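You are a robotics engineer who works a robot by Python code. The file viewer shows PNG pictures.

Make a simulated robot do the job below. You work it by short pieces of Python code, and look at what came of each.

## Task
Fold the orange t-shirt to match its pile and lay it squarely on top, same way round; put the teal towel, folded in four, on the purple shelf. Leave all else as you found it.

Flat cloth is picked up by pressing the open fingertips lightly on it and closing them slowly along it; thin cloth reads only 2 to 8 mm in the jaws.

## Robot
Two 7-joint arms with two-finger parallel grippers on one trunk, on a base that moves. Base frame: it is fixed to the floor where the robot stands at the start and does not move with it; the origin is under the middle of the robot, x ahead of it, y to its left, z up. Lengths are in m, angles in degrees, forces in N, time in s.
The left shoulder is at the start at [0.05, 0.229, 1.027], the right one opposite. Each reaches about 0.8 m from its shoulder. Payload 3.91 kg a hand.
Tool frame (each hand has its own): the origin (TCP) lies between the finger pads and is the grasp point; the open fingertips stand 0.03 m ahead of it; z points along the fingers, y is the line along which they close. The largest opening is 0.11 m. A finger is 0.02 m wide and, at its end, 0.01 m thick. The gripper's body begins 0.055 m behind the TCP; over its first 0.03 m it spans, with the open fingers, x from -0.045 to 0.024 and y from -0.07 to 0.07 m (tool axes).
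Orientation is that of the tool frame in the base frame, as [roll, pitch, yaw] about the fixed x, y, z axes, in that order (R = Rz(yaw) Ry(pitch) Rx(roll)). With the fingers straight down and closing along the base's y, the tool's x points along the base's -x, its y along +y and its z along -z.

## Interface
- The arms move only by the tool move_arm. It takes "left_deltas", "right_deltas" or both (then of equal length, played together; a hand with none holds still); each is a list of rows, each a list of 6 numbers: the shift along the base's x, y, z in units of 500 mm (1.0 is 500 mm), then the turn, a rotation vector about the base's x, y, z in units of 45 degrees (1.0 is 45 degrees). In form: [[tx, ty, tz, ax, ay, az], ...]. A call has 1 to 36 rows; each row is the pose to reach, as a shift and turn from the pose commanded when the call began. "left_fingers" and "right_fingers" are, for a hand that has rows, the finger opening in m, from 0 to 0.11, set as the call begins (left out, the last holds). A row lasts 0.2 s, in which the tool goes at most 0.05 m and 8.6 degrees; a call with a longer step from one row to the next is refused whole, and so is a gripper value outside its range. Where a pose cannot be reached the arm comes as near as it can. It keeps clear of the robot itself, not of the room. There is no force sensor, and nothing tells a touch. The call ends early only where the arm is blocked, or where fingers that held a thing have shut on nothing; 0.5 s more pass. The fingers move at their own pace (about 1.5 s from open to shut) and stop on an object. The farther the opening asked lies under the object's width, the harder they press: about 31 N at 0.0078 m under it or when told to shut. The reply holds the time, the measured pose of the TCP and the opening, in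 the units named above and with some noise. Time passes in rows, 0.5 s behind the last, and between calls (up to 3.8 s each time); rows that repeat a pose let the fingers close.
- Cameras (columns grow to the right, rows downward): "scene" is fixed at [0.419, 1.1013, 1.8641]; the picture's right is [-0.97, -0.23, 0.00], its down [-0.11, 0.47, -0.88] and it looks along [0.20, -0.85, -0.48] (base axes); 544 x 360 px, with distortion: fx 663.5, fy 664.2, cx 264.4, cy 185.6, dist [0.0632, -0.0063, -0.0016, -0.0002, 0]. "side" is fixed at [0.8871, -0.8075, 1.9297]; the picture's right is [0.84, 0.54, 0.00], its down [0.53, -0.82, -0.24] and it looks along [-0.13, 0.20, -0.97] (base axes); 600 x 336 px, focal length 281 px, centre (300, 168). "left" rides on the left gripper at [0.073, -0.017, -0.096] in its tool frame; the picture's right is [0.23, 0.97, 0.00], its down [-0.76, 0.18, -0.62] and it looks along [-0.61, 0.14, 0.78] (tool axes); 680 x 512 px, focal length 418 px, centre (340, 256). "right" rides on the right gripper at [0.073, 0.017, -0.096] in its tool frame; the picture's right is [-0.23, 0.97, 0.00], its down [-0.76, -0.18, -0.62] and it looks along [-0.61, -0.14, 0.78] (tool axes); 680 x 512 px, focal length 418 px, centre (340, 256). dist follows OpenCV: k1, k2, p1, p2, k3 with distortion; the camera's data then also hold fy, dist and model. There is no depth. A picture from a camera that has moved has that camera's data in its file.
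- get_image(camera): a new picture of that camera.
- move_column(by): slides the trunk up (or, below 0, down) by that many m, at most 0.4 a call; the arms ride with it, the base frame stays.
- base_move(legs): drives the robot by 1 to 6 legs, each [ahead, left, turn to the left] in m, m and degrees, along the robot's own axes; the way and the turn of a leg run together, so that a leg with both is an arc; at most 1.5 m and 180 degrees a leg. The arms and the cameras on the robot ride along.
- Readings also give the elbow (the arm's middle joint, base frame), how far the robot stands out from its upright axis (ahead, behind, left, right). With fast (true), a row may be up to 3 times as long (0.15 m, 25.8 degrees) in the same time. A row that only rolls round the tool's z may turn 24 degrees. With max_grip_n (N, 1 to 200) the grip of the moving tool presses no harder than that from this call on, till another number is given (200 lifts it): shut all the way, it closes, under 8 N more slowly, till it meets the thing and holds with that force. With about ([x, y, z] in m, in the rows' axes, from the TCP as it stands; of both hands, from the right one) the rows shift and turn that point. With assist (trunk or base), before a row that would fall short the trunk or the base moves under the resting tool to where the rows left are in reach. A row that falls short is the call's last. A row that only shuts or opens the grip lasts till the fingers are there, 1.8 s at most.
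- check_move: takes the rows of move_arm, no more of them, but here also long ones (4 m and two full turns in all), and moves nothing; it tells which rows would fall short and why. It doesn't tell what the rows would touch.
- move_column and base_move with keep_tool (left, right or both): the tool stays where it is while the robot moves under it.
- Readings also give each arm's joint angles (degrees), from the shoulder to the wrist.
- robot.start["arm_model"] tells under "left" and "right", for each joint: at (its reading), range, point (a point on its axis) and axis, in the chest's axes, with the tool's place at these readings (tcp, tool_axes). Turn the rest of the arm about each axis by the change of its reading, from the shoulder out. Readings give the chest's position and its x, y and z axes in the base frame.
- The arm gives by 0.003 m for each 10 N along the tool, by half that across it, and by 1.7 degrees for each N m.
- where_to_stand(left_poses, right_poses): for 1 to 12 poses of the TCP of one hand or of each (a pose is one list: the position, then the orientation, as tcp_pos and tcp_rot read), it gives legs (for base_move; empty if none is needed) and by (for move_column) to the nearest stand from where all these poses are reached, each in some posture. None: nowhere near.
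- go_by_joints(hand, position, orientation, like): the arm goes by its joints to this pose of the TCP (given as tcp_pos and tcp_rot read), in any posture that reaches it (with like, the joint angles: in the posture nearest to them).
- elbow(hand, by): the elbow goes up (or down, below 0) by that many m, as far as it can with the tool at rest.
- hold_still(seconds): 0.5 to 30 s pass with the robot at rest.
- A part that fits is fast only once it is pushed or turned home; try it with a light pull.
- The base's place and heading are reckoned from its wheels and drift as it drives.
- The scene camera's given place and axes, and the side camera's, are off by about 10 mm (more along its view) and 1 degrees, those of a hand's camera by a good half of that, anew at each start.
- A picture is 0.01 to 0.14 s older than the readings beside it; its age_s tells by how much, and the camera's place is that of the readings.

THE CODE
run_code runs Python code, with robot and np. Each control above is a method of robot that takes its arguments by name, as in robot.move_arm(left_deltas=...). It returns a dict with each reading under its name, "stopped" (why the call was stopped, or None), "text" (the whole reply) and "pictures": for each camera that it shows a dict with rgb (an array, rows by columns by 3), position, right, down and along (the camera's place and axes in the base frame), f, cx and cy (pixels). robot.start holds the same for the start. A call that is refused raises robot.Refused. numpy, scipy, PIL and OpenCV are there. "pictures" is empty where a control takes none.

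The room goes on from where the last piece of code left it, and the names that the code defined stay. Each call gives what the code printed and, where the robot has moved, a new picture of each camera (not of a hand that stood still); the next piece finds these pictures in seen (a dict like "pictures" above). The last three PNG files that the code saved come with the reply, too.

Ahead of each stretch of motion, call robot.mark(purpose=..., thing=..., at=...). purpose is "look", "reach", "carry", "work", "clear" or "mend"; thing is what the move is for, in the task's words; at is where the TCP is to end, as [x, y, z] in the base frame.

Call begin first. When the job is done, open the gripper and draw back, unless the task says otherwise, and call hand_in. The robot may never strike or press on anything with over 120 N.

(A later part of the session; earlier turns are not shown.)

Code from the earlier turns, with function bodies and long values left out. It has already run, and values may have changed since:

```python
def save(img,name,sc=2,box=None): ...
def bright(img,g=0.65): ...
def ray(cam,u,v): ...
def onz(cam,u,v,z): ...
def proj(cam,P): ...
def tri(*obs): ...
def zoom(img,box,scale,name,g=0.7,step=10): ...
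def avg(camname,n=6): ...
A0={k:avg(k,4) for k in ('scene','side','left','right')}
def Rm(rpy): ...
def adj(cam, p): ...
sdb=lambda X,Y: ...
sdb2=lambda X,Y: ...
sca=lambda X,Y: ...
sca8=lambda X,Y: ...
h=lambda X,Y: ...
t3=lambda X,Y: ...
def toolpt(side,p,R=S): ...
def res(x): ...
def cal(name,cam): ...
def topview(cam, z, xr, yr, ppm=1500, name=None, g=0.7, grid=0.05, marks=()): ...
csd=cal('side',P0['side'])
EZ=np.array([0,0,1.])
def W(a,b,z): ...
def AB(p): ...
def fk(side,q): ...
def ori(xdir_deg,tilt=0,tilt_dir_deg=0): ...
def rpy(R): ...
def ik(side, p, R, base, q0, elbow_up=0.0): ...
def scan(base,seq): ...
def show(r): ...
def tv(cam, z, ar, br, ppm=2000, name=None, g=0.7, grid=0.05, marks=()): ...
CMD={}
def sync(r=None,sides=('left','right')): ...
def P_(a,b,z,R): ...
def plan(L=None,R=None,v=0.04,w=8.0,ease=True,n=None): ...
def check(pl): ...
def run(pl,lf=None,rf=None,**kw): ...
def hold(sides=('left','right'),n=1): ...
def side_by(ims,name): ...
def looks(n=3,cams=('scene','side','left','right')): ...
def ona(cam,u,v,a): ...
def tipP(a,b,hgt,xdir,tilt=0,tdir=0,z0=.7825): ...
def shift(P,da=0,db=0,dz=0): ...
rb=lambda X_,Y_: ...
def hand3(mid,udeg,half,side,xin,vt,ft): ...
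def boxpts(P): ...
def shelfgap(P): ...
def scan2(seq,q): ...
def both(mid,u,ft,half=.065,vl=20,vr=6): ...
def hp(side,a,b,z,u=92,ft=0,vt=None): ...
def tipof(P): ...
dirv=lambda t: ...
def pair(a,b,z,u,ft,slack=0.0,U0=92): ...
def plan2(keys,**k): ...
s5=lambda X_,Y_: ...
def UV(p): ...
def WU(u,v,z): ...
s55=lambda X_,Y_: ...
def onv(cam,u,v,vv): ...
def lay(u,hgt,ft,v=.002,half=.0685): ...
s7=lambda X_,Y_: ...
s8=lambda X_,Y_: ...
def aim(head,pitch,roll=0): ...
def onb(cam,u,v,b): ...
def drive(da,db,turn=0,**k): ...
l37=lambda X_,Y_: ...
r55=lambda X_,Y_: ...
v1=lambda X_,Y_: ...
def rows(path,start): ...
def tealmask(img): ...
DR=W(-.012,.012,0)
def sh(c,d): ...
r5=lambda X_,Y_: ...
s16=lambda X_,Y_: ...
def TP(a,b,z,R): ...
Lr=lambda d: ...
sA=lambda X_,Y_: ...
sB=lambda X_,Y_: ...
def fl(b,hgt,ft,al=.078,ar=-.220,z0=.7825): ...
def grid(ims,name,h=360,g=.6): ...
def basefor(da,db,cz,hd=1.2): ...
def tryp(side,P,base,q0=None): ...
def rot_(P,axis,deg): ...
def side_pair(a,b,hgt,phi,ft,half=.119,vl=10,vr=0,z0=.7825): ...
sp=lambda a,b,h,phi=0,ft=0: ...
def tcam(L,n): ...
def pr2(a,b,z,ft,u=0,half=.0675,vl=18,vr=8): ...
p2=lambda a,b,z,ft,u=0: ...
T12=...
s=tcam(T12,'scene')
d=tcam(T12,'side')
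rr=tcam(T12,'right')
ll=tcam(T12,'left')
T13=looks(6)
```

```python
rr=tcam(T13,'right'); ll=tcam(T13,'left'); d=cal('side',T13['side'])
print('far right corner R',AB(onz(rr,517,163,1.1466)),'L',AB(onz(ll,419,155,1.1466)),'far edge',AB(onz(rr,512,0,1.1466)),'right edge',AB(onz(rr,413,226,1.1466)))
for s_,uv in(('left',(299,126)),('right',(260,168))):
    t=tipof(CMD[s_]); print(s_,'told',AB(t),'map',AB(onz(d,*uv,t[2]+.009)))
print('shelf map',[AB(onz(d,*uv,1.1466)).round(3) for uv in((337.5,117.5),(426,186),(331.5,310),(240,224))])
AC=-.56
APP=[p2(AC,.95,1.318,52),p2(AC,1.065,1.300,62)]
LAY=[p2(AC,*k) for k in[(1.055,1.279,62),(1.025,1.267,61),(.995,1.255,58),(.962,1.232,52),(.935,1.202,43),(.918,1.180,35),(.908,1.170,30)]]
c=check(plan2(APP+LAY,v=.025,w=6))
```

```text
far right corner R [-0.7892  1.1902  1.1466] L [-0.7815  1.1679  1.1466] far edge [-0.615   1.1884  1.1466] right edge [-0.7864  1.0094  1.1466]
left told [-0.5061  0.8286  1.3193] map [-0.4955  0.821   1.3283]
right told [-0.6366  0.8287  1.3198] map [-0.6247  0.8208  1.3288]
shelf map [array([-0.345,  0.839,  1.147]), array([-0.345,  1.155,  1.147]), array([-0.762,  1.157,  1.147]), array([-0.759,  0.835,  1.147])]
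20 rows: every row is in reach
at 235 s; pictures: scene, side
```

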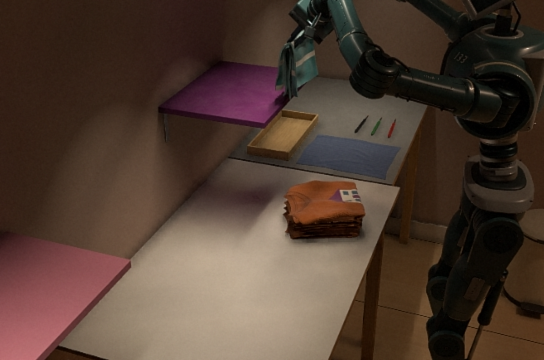

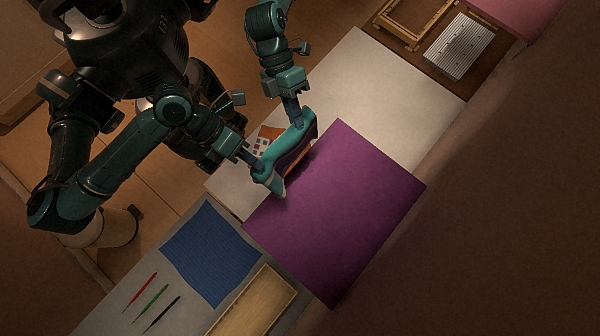

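```python
dd=tcam(T13,'side'); ss=tcam(T13,'scene')
print(AB(tri((dd,331.5,310),(rr,517,163))[0]),AB(tri((dd,331.5,310),(ll,419,155))[0]),AB(tri((dd,331.5,310),(ss,220,60))[0]))
r=run(plan2(APP,v=.035,w=6))
T14=looks(6)
zoom(T14['scene']['rgb'],(150,0,330,140),5.5,'a.png',g=.5,step=20)
grid([T14['left']['rgb'],T14['right']['rgb']],'b.png',512,g=.5)
zoom(T14['side']['rgb'],(230,110,440,320),4.5,'c.png',g=.45,step=20)
```

```text
[-0.7739  1.1637  1.1648] [-0.7756  1.1659  1.1491] [-0.7731  1.1692  1.1489]
t 237.7 stopped None base [0.1947, -0.6315, 0.5] chest [0.1934, -0.6298, 1.2768]
  left ab [-0.4865  1.0393  1.3137] rot [116.9, 8.5, 65.6] w 0.0061 q [98.2, -1.4, -74.2, 28.1, -100.0, 41.2, 99.6] el [-0.34  0.6   1.33]
  right ab [-0.6302  1.0377  1.3139] rot [117.8, -3.7, 89.2] w 0.0073 q [103.5, 21.6, -90.2, 60.9, -125.5, 53.9, -34.9] el [-0.87  0.66  1.35]
  err left [-0.7 -1.2  0.3] mm 0.3 deg
  err right [-1.1 -0.4 -0. ] mm 0.2 deg
at 239 s; pictures: scene, right, left, side, a.png, b.png, c.png
```

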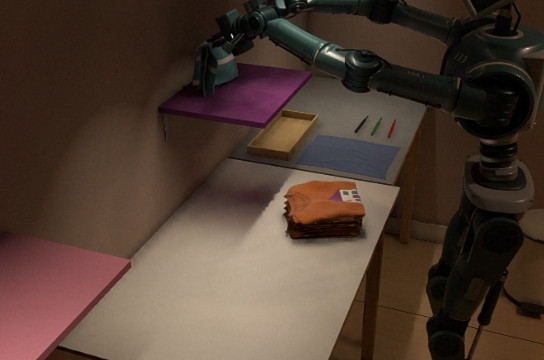

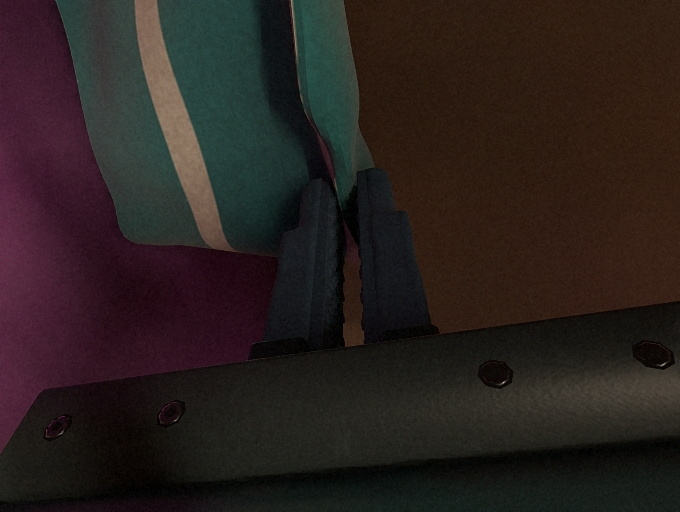

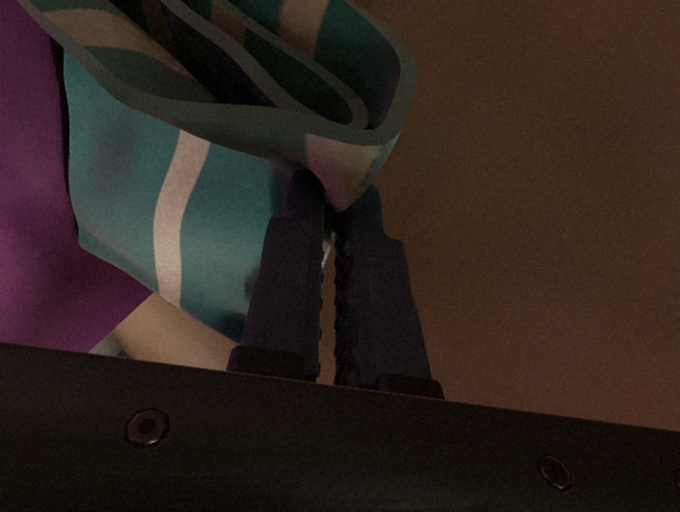

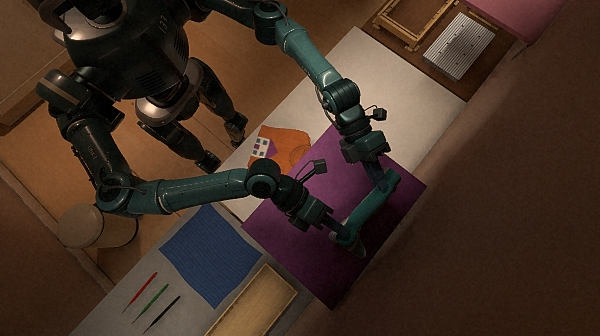

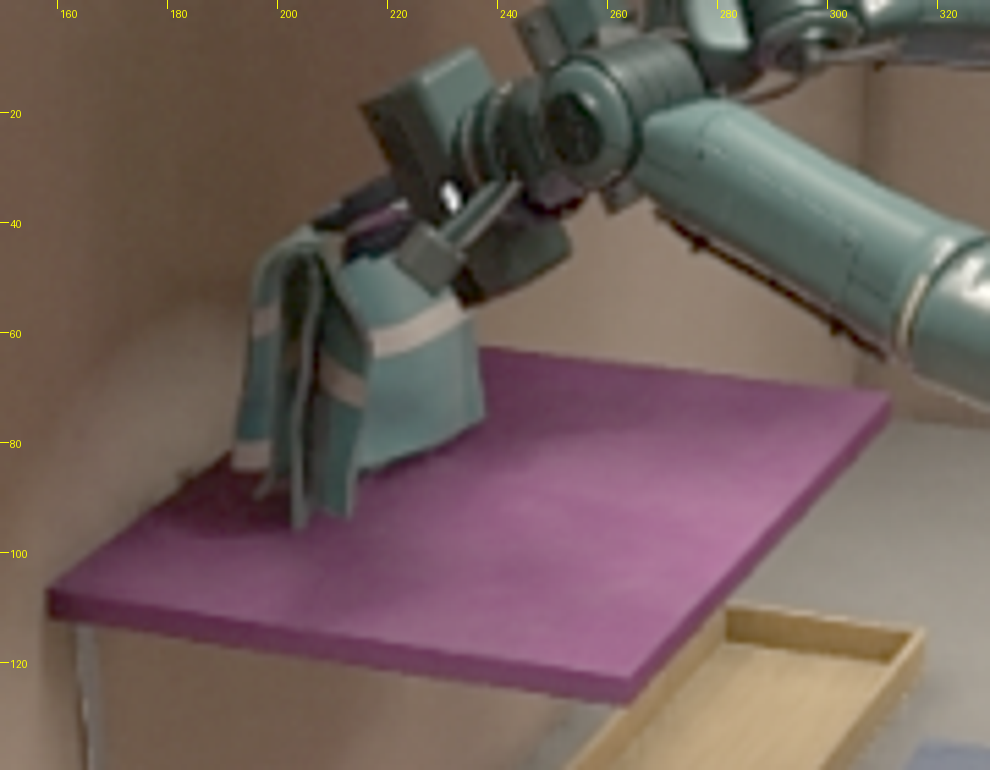

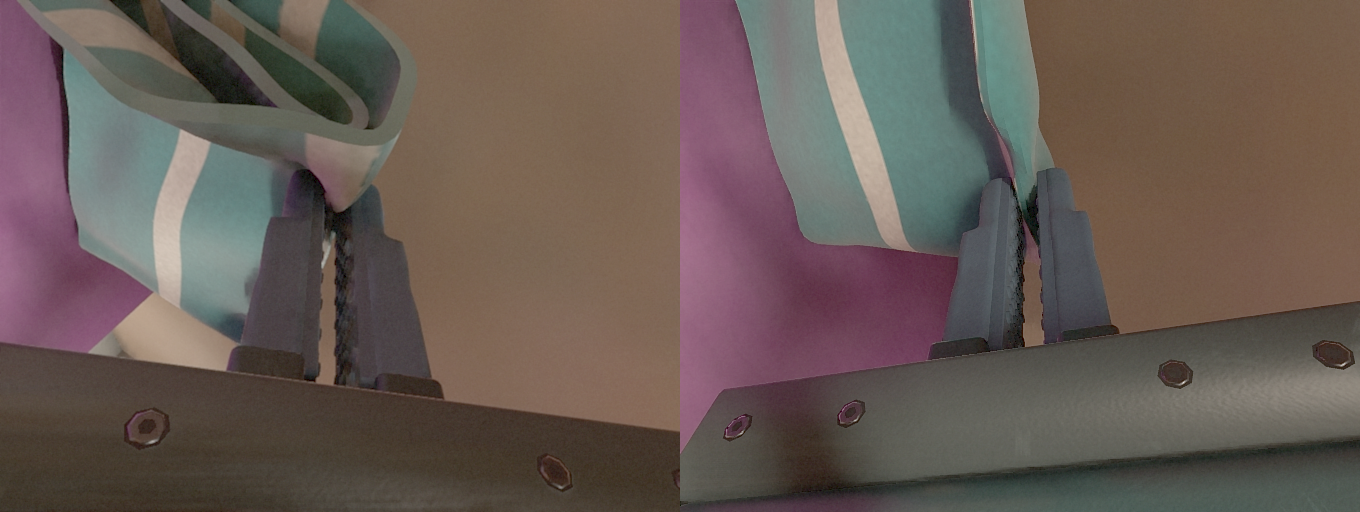

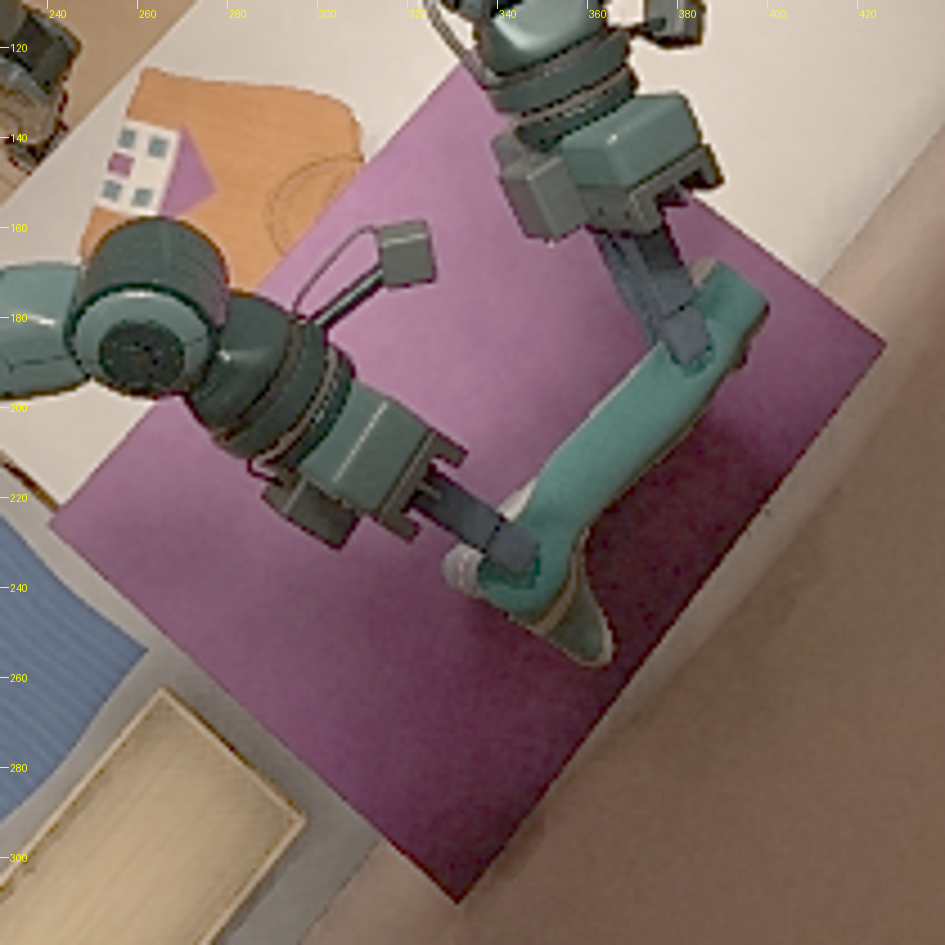

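```python
s=tcam(T14,'scene'); d=tcam(T14,'side'); rr=tcam(T14,'right'); ll=tcam(T14,'left')
p,e=tri((rr,125,238),(ll,80,243),(s,237,75)); print('near tube end',AB(p),np.round(e,4))
p,e=tri((rr,125,238),(s,237,75)); print('near tube end',AB(p),np.round(e,4))
print('stripe',AB(tri((rr,220,249),(ll,170,300),(s,233,55))[0]))
for uv in((213,94),(204,96),(196,90),(192,85)): print(uv,ona(s,*uv,-.445),ona(s,*uv,-.47))
print([ona(s,*uv,-.55) for uv in((222,83),(224,61))])
```

```text
near tube end [-0.6486  1.0527  1.1538] [0.0032 0.0061 0.0034]
near tube end [-0.6505  1.0567  1.1533] [0.0004 0.0004]
stripe [-0.6548  1.0619  1.218 ]
(213, 94) [-0.445   1.0424  1.1694] [-0.47    1.0545  1.1585]
(204, 96) [-0.445   1.071   1.1595] [-0.47    1.0836  1.1484]
(196, 90) [-0.445   1.0952  1.1742] [-0.47    1.1082  1.1634]
(192, 85) [-0.445   1.1069  1.1877] [-0.47    1.1201  1.177 ]
[array([-0.55  ,  1.0622,  1.1623]), array([-0.55  ,  1.0527,  1.2307])]
at 239 s; pictures: none, as the robot has not moved
```

```python
LAY=[p2(AC,*k) for k in[(1.042,1.292,62),(1.012,1.281,61),(.982,1.264,58),(.952,1.238,52),(.928,1.206,43),(.912,1.183,35),(.902,1.172,30)]]
pl=plan2(LAY,v=.02,w=5); c=check(pl)
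print('shelf gap',min(shelfgap((P[0]-DR,P[1])) for s_ in pl for P in pl[s_]))
if 'every row' in c['text']:
    r=run(pl)
    T15=looks(8)
    zoom(T15['scene']['rgb'],(150,20,330,140),5.5,'a.png',g=.5,step=20)
    grid([T15['left']['rgb'],T15['right']['rgb']],'b.png',512,g=.5)
    tv(cal('side',T15['side']),1.156,(-.80,-.32),(.80,1.18),2000,'c.png',g=.45)
```

```text
13 rows: every row is in reach
shelf gap 0.06748253815363885
t 242.1 stopped None base [0.1947, -0.6315, 0.5] chest [0.1933, -0.6297, 1.2767]
  left ab [-0.4861  0.8871  1.1968] rot [148.5, 15.4, 72.4] w 0.0046 q [94.3, 20.2, -82.5, 74.0, -96.4, 65.9, 131.5] el [-0.23  0.58  1.3 ]
  right ab [-0.6302  0.8863  1.1981] rot [149.6, -7.2, 86.0] w 0.007 q [100.3, 32.3, -89.4, 89.0, -105.5, 76.1, -24.6] el [-0.92  0.65  1.33]
  err left [-0.8 -0.8  0.1] mm 0.3 deg
  err right [-0.9 -0.4  0.4] mm 0.3 deg
at 242 s; pictures: scene, right, left, side, a.png, b.png, c.png
```

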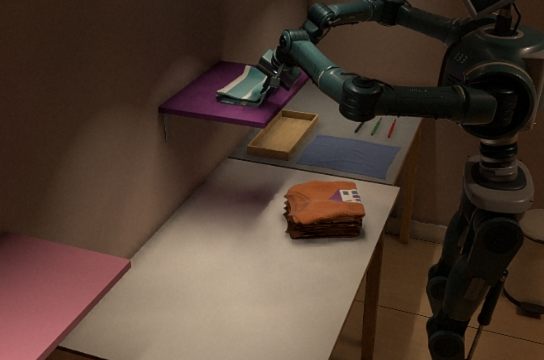

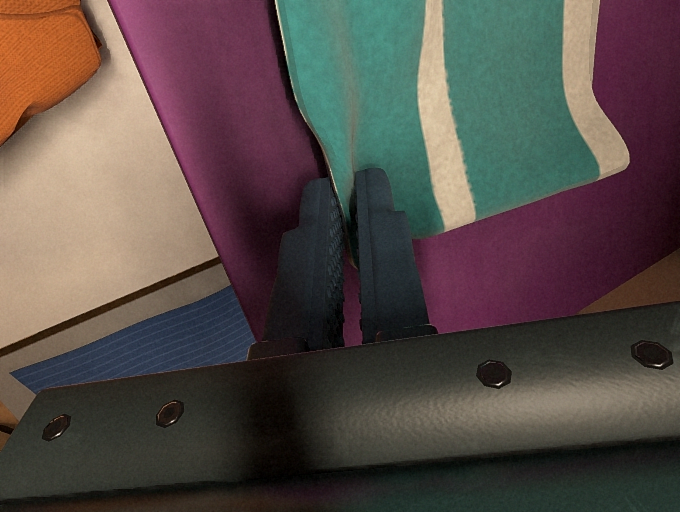

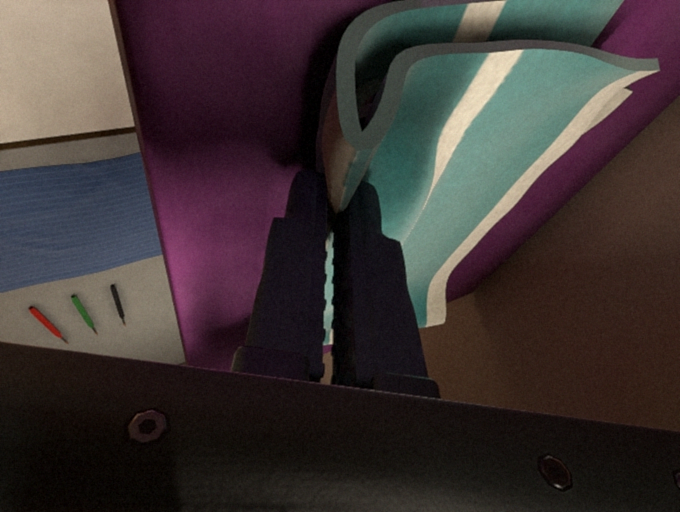

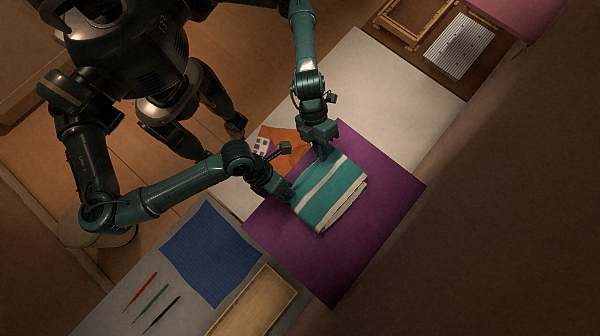

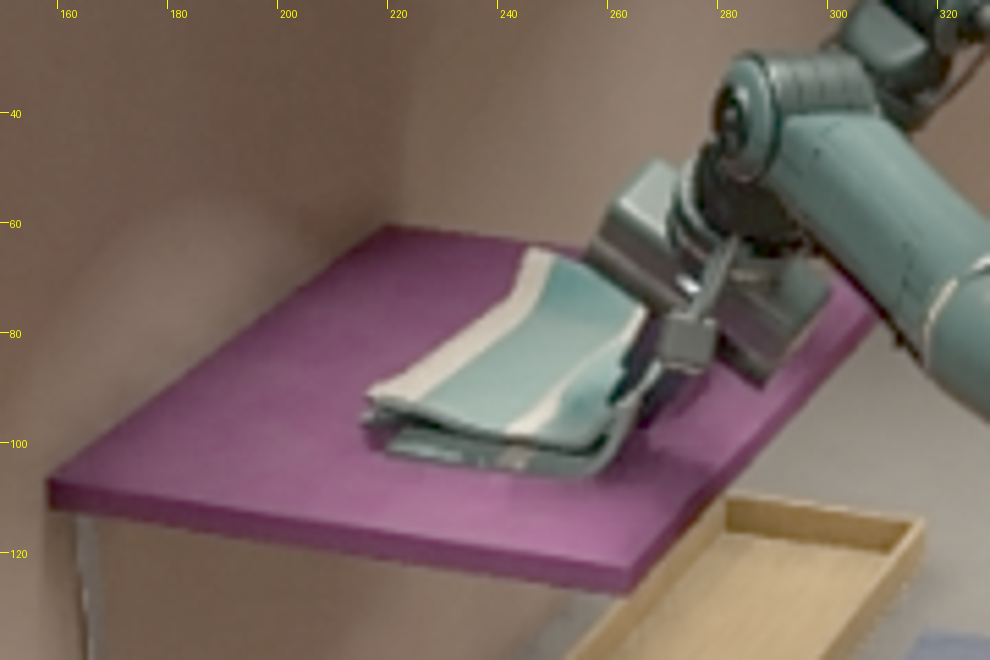

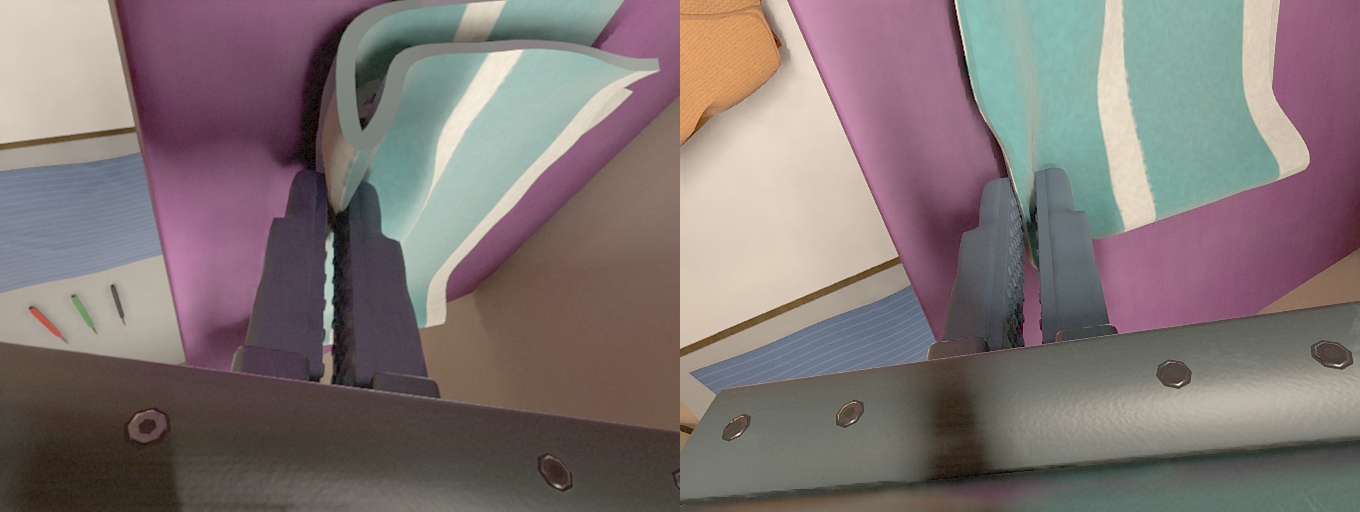

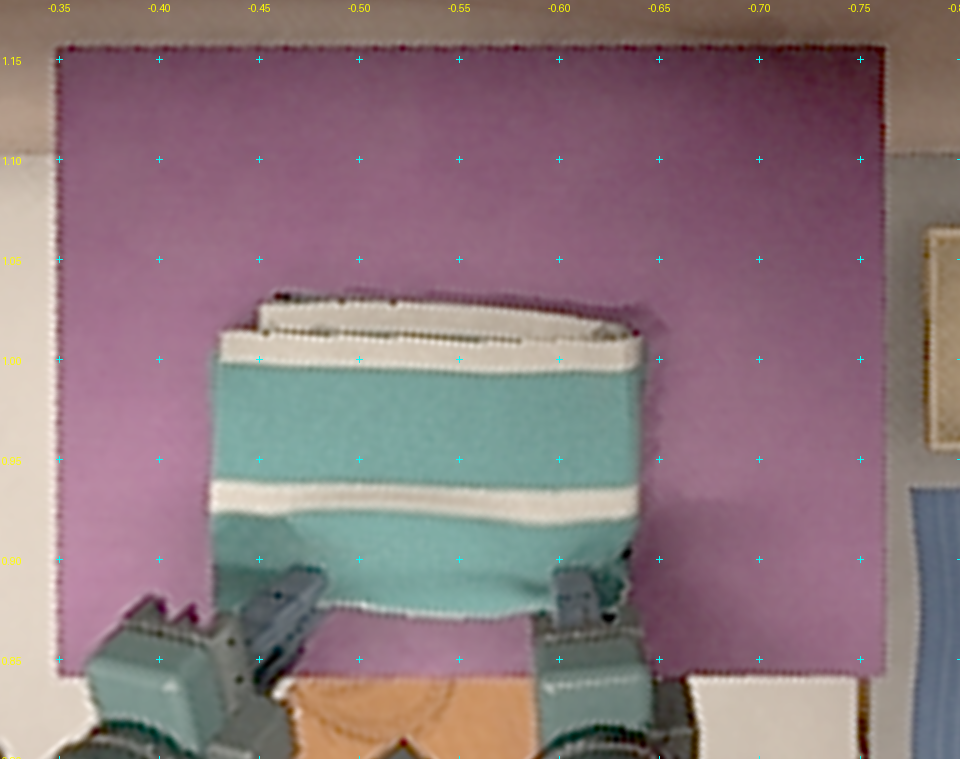

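```python
T15=looks(14)
s=tcam(T15,'scene'); d=tcam(T15,'side'); rr=tcam(T15,'right'); ll=tcam(T15,'left')
p,e=tri((rr,627,168),(s,245.5,65),(ll,444,322)); print('far right top',AB(p),np.round(e,4))
p,e=tri((rr,475,221),(s,267,75)); print('stripe right top',AB(p),np.round(e,4))
p,e=tri((ll,658,63),(s,216.5,92)); print('far left top',AB(p),np.round(e,4))
print('bottom left far',AB(onz(s,220,101.5,1.150)),'second',AB(onz(s,215,96,1.158)), 'bottom stripe',AB(onz(s,242,104,1.150)))
print('far edge mid',AB(tri((rr,598,0),(s,234,78))[0]))
zoom(T15['scene']['rgb'],(205,55,285,115),12,'a.png',g=.5,step=10)
zoom(T15['side']['rgb'],(280,140,380,245),9,'b.png',g=.45,step=10)
zoom(T15['left']['rgb'],(320,0,680,340),2.8,'c.png',g=.45,step=40)
```

```text
far right top [-0.66    1.0302  1.1885] [0.0019 0.0032 0.0028]
stripe right top [-0.6693  0.9663  1.1594] [0.0017 0.0017]
far left top [-0.4587  1.0377  1.1706] [0.0004 0.0004]
bottom left far [-0.4444  1.0214  1.15  ] second [-0.4591  1.0433  1.158 ] bottom stripe [-0.4489  0.9559  1.15  ]
far edge mid [-0.5915  1.0408  1.1652]
at 242 s; pictures: a.png, b.png, c.png
```

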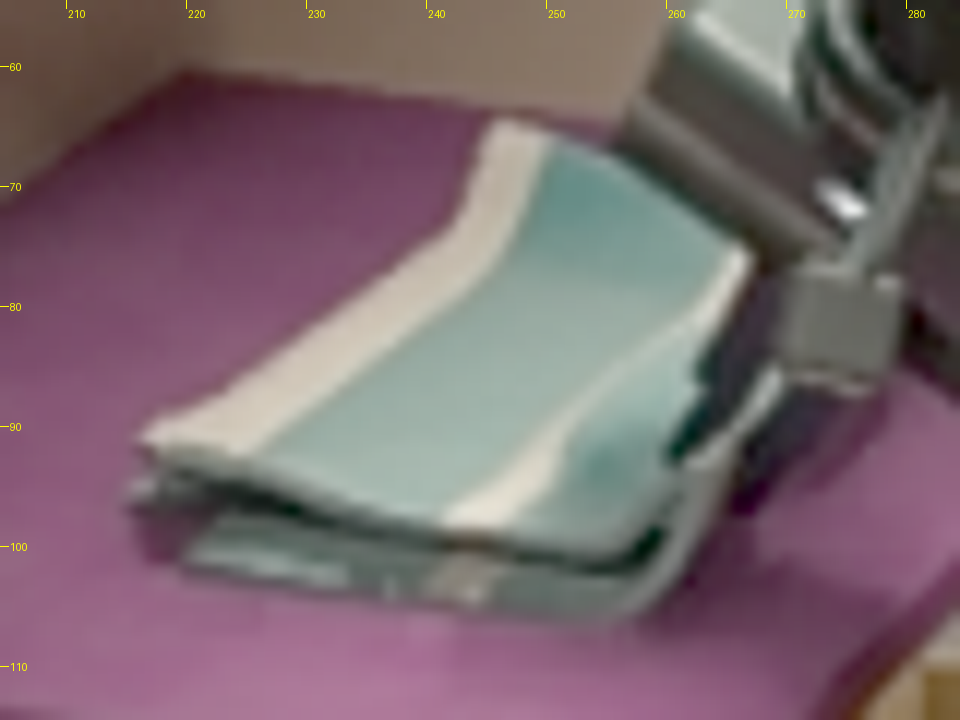

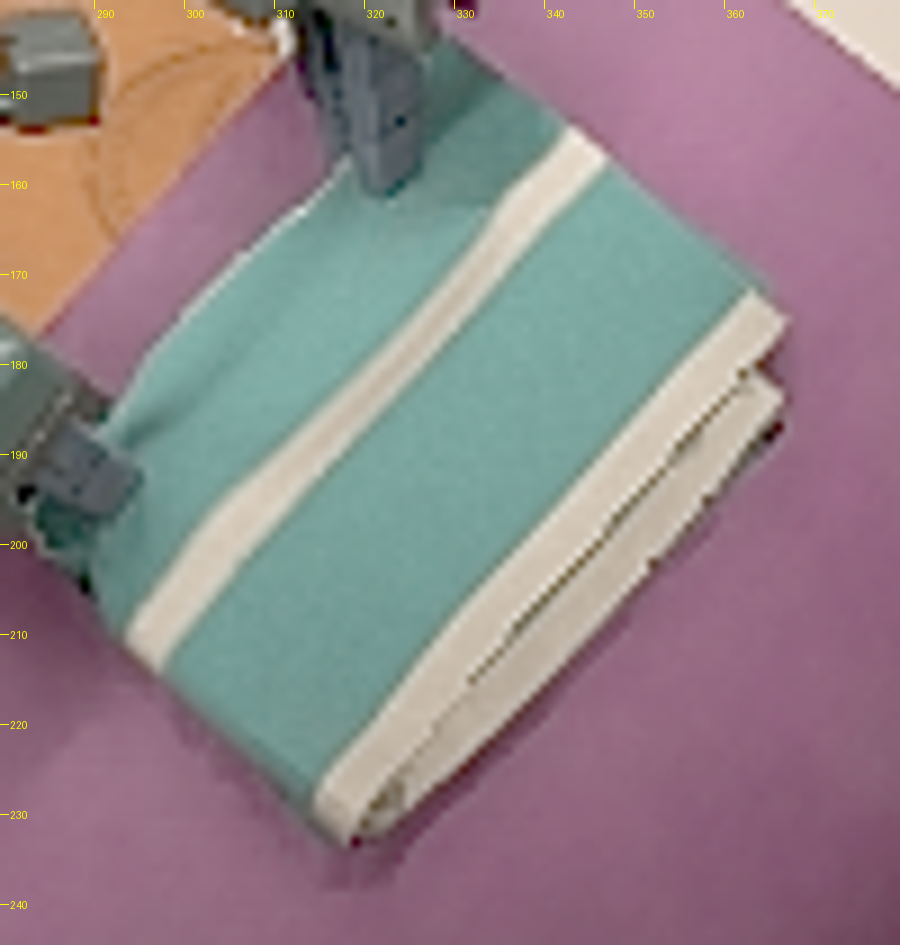

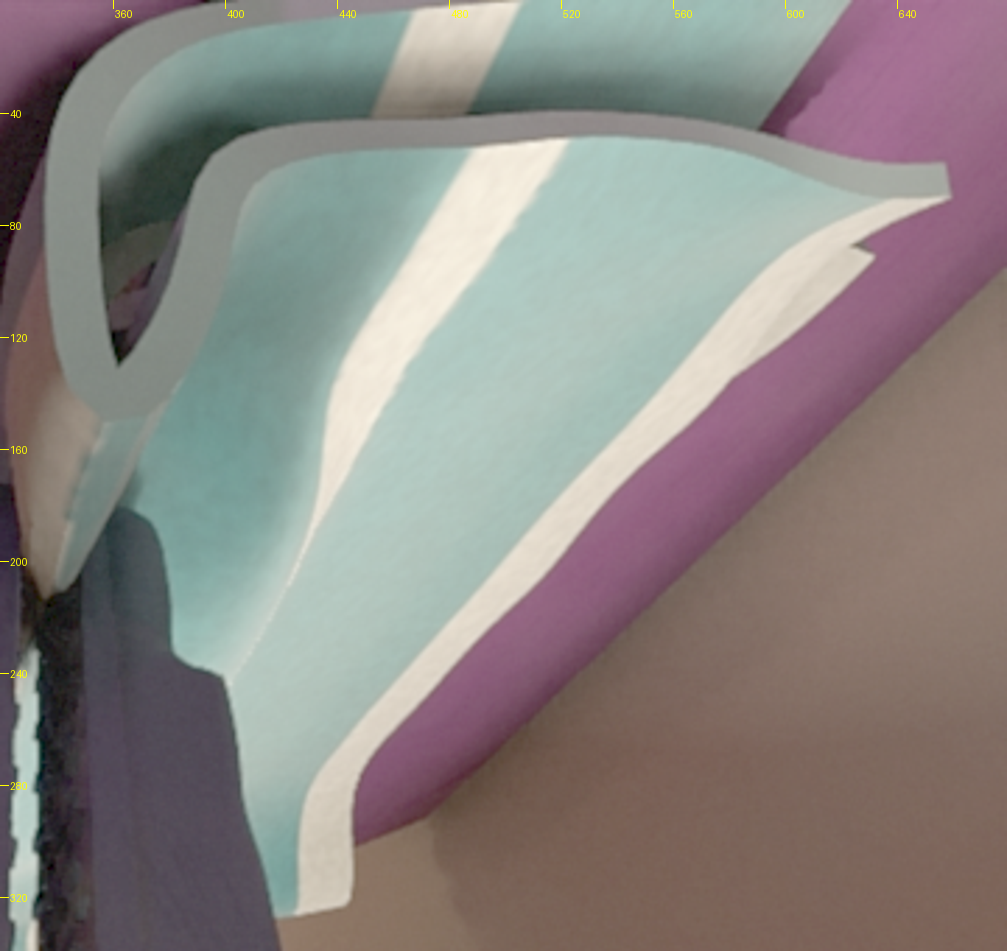

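```python
def back(P,dist,dz=0): return (P[0]-dist*P[1][:,2]+dz*EZ,P[1])
Pl,Pr=CMD['left'],CMD['right']
kl=[back(Pl,.04),shift(back(Pl,.08),.025,-.06,0)]; kr=[back(Pr,.04),shift(back(Pr,.08),-.015,-.06,0)]
pl=plan(kl,kr,v=.025,w=6); c=check(pl)
if 'every row' in c['text']:
    robot.mark(purpose='clear',thing='teal towel',at=list(map(float,kr[-1][0])))
    r=run(hold(n=2),lf=.032,rf=.034)
    r=run(pl)
    T16=looks(10)
    zoom(T16['scene']['rgb'],(190,40,320,130),7.5,'a.png',g=.5,step=10)
    grid([T16['left']['rgb'],T16['right']['rgb']],'b.png',512,g=.5)
    tv(cal('side',T16['side']),1.156,(-.80,-.32),(.80,1.18),2000,'c.png',g=.45)
```

```text
7 rows: every row is in reach
t 243.0 stopped None base [0.1947, -0.6315, 0.5] chest [0.1933, -0.6298, 1.2767]
  left ab [-0.4858  0.8875  1.1967] rot [148.9, 15.7, 72.5] w 0.0316 q [94.3, 20.0, -82.3, 73.5, -95.9, 66.2, 131.0] el [-0.23  0.58  1.3 ]
  right ab [-0.6307  0.8862  1.1978] rot [149.6, -7.2, 86.0] w 0.034 q [100.2, 32.4, -89.4, 89.1, -105.5, 76.1, -24.6] el [-0.92  0.65  1.32]
  err left [-0.3 -0.6 -0. ] mm 0.3 deg
  err right [-1.  -0.9  0.1] mm 0.3 deg
t 244.9 stopped None base [0.1947, -0.6315, 0.5] chest [0.1934, -0.6296, 1.2775]
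  left ab [-0.4364  0.7892  1.2628] rot [148.7, 15.6, 72.5] w 0.0316 q [101.1, 37.4, -78.7, 98.7, -90.9, 74.0, 140.1] el [-0.15  0.52  1.33]
  right ab [-0.6566  0.7867  1.266 ] rot [149.8, -6.8, 85.9] w 0.034 q [109.6, 41.2, -85.0, 109.4, -97.3, 87.3, -14.7] el [-0.97  0.62  1.36]
  err left [-0.7 -0.8  0.2] mm 0.2 deg
  err right [-0.9 -0.6 -0.3] mm 0.1 deg
at 245 s; pictures: scene, right, left, side, a.png, b.png, c.png
```

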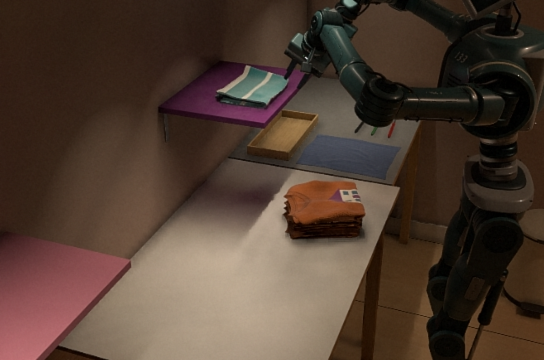

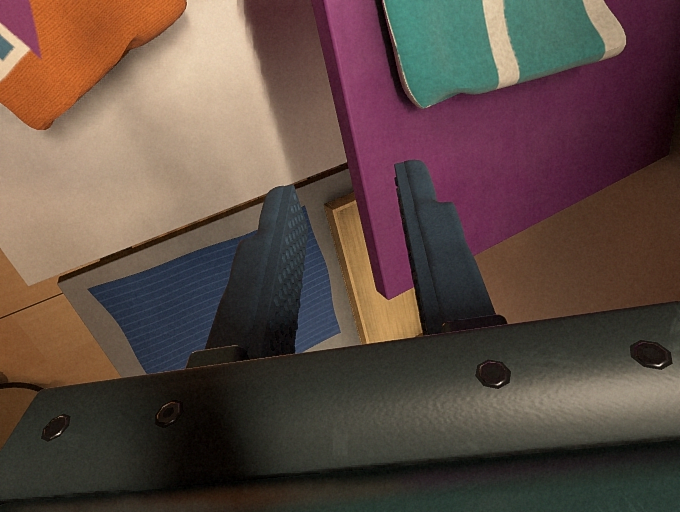

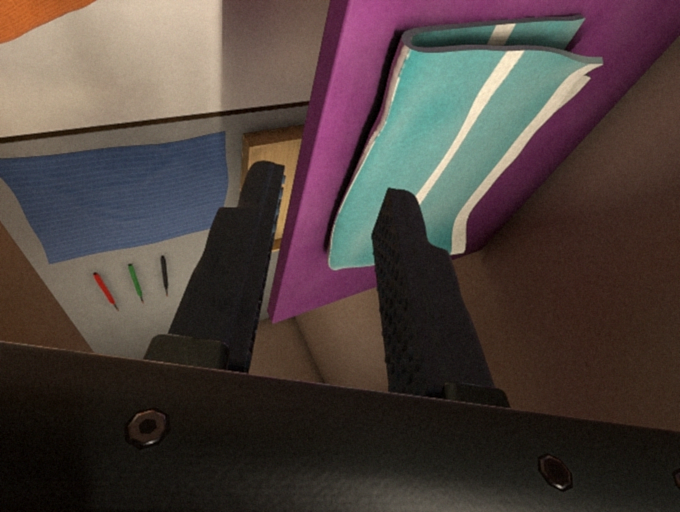

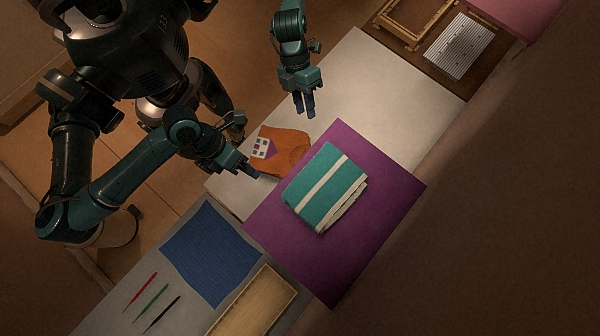

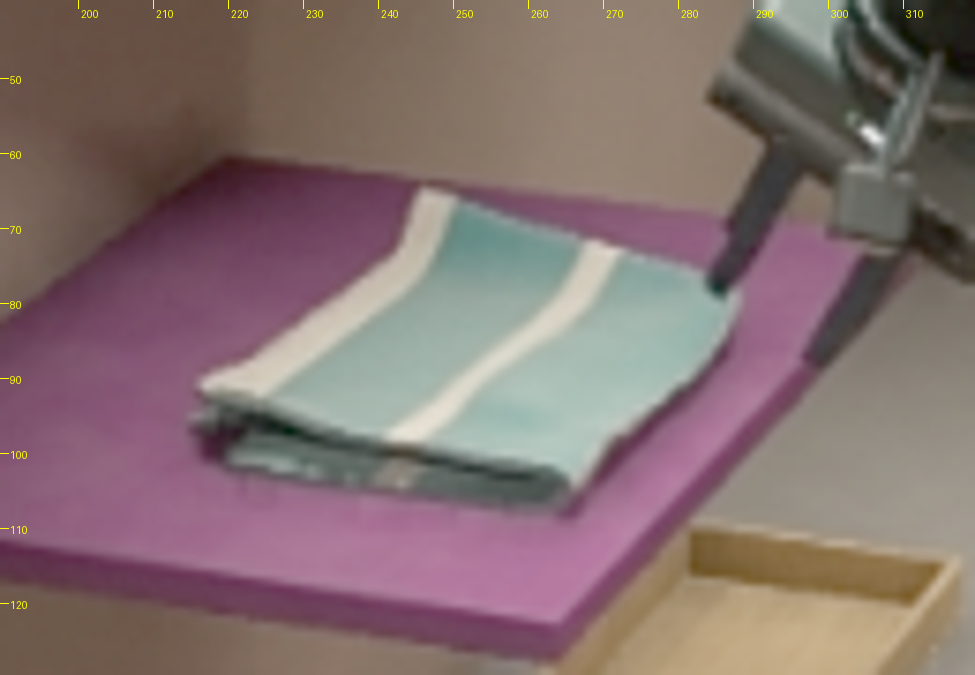

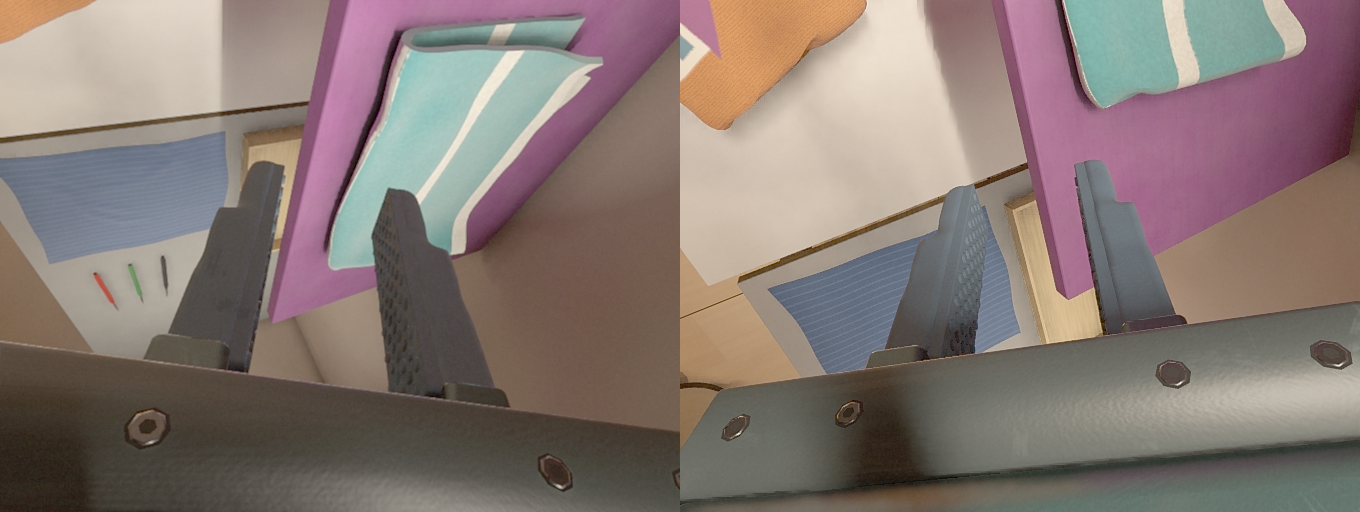

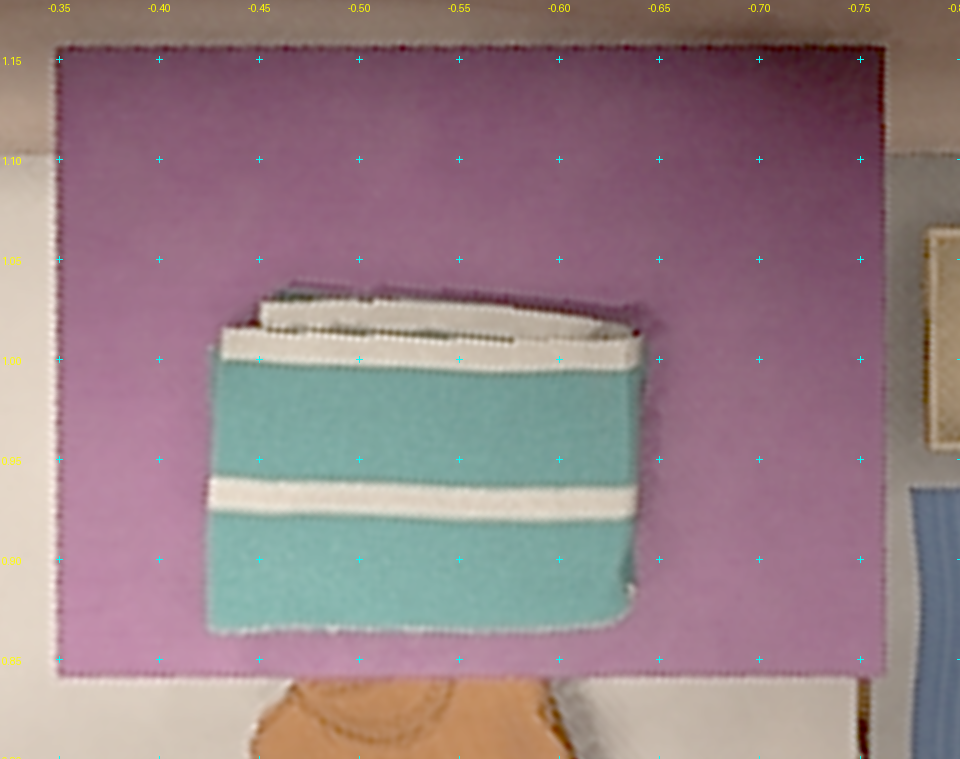

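```python
T17=looks(10)
s=tcam(T17,'scene'); d=tcam(T17,'side'); rr=tcam(T17,'right'); ll=tcam(T17,'left')
for nm,obs in (('far right',[(rr,626,42),(s,246,64.5),(ll,464,252)]),('stripe right',[(rr,509,84),(s,269.5,72)]),('near right',[(rr,422,106),(s,288,78),(ll,331,267)]),('near left',[(ll,405,42),(s,265.5,104)]),('far left',[(ll,601,60),(s,216.5,91)])):
    p,e=tri(*obs); print(nm,AB(p),np.round(e,4))
grid([A0['scene']['rgb'],T17['scene']['rgb']],'a.png',540,g=.55)
grid([A0['side']['rgb'],T17['side']['rgb']],'b.png',504,g=.55)
zoom(T17['scene']['rgb'],(265,165,385,250),8,'c.png',g=.55,step=20)
```

```text
far right [-0.6537  1.0261  1.1906] [0.002  0.0016 0.0027]
stripe right [-0.6575  0.9518  1.1728] [0.0008 0.0008]
near right [-0.6542  0.8901  1.1638] [0.0024 0.0015 0.0035]
near left [-0.4462  0.8826  1.1596] [0.0023 0.0023]
far left [-0.4614  1.0384  1.1706] [0.0022 0.0022]
at 245 s; pictures: a.png, b.png, c.png
```

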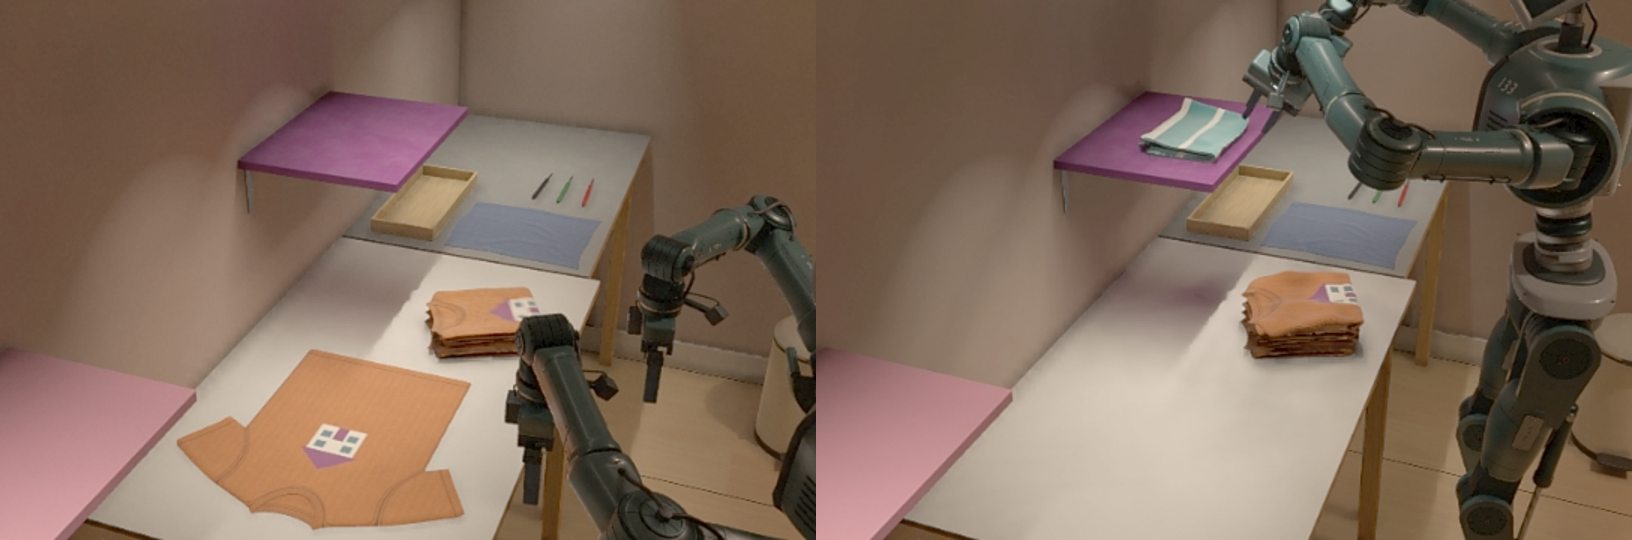

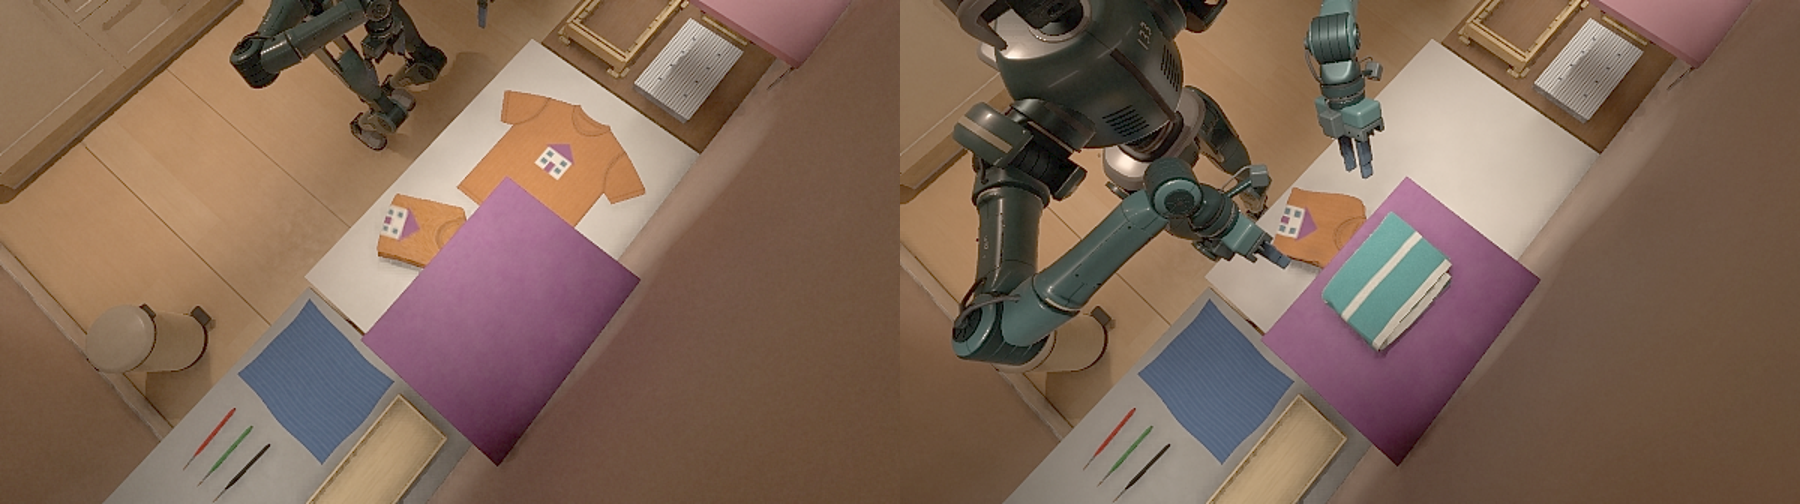

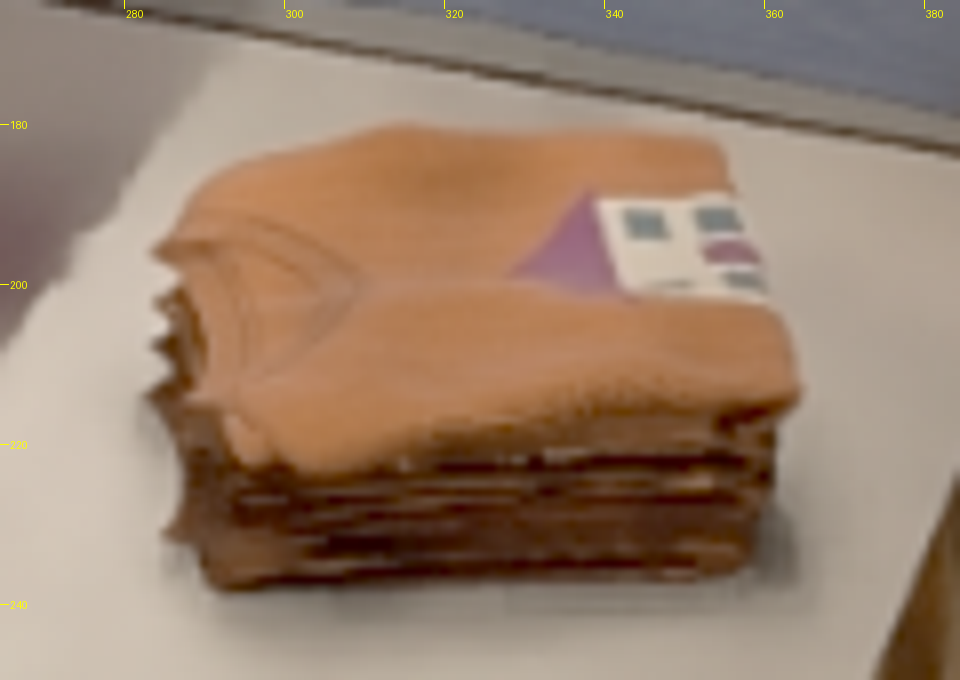

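```python
kl=[shift(CMD['left'],.05,-.10,0)]; kr=[shift(CMD['right'],-.03,-.10,0)]
pl=plan(kl,kr,v=.035,w=6); c=check(pl)
if 'every row' in c['text']:
    robot.mark(purpose='clear',thing='teal towel',at=list(map(float,kr[-1][0])))
    r=run(pl,lf=.08,rf=.08)
    T18=looks(6)
    tv(cal('side',T18['side']),1.156,(-.80,-.32),(.80,1.18),2000,'a.png',g=.45)
    zoom(T18['scene']['rgb'],(150,40,390,250),4,'b.png',g=.5,step=20)
```

```text
5 rows: every row is in reach
t 246.4 stopped None base [0.1947, -0.6315, 0.5] chest [0.1934, -0.6296, 1.2775]
  left ab [-0.3863  0.6896  1.2624] rot [148.7, 15.5, 72.6] w 0.0801 q [102.4, 56.0, -75.5, 120.6, -85.9, 76.2, 144.3] el [-0.09  0.44  1.32]
  right ab [-0.6868  0.6872  1.2664] rot [149.8, -7.0, 85.8] w 0.0795 q [114.3, 50.0, -81.5, 130.3, -90.3, 91.8, -2.4] el [-1.01  0.59  1.37]
  err left [-0.2 -0.7 -0.2] mm 0.1 deg
  err right [-0.5 -1.   0.1] mm 0.1 deg
at 246 s; pictures: scene, right, left, side, a.png, b.png
```

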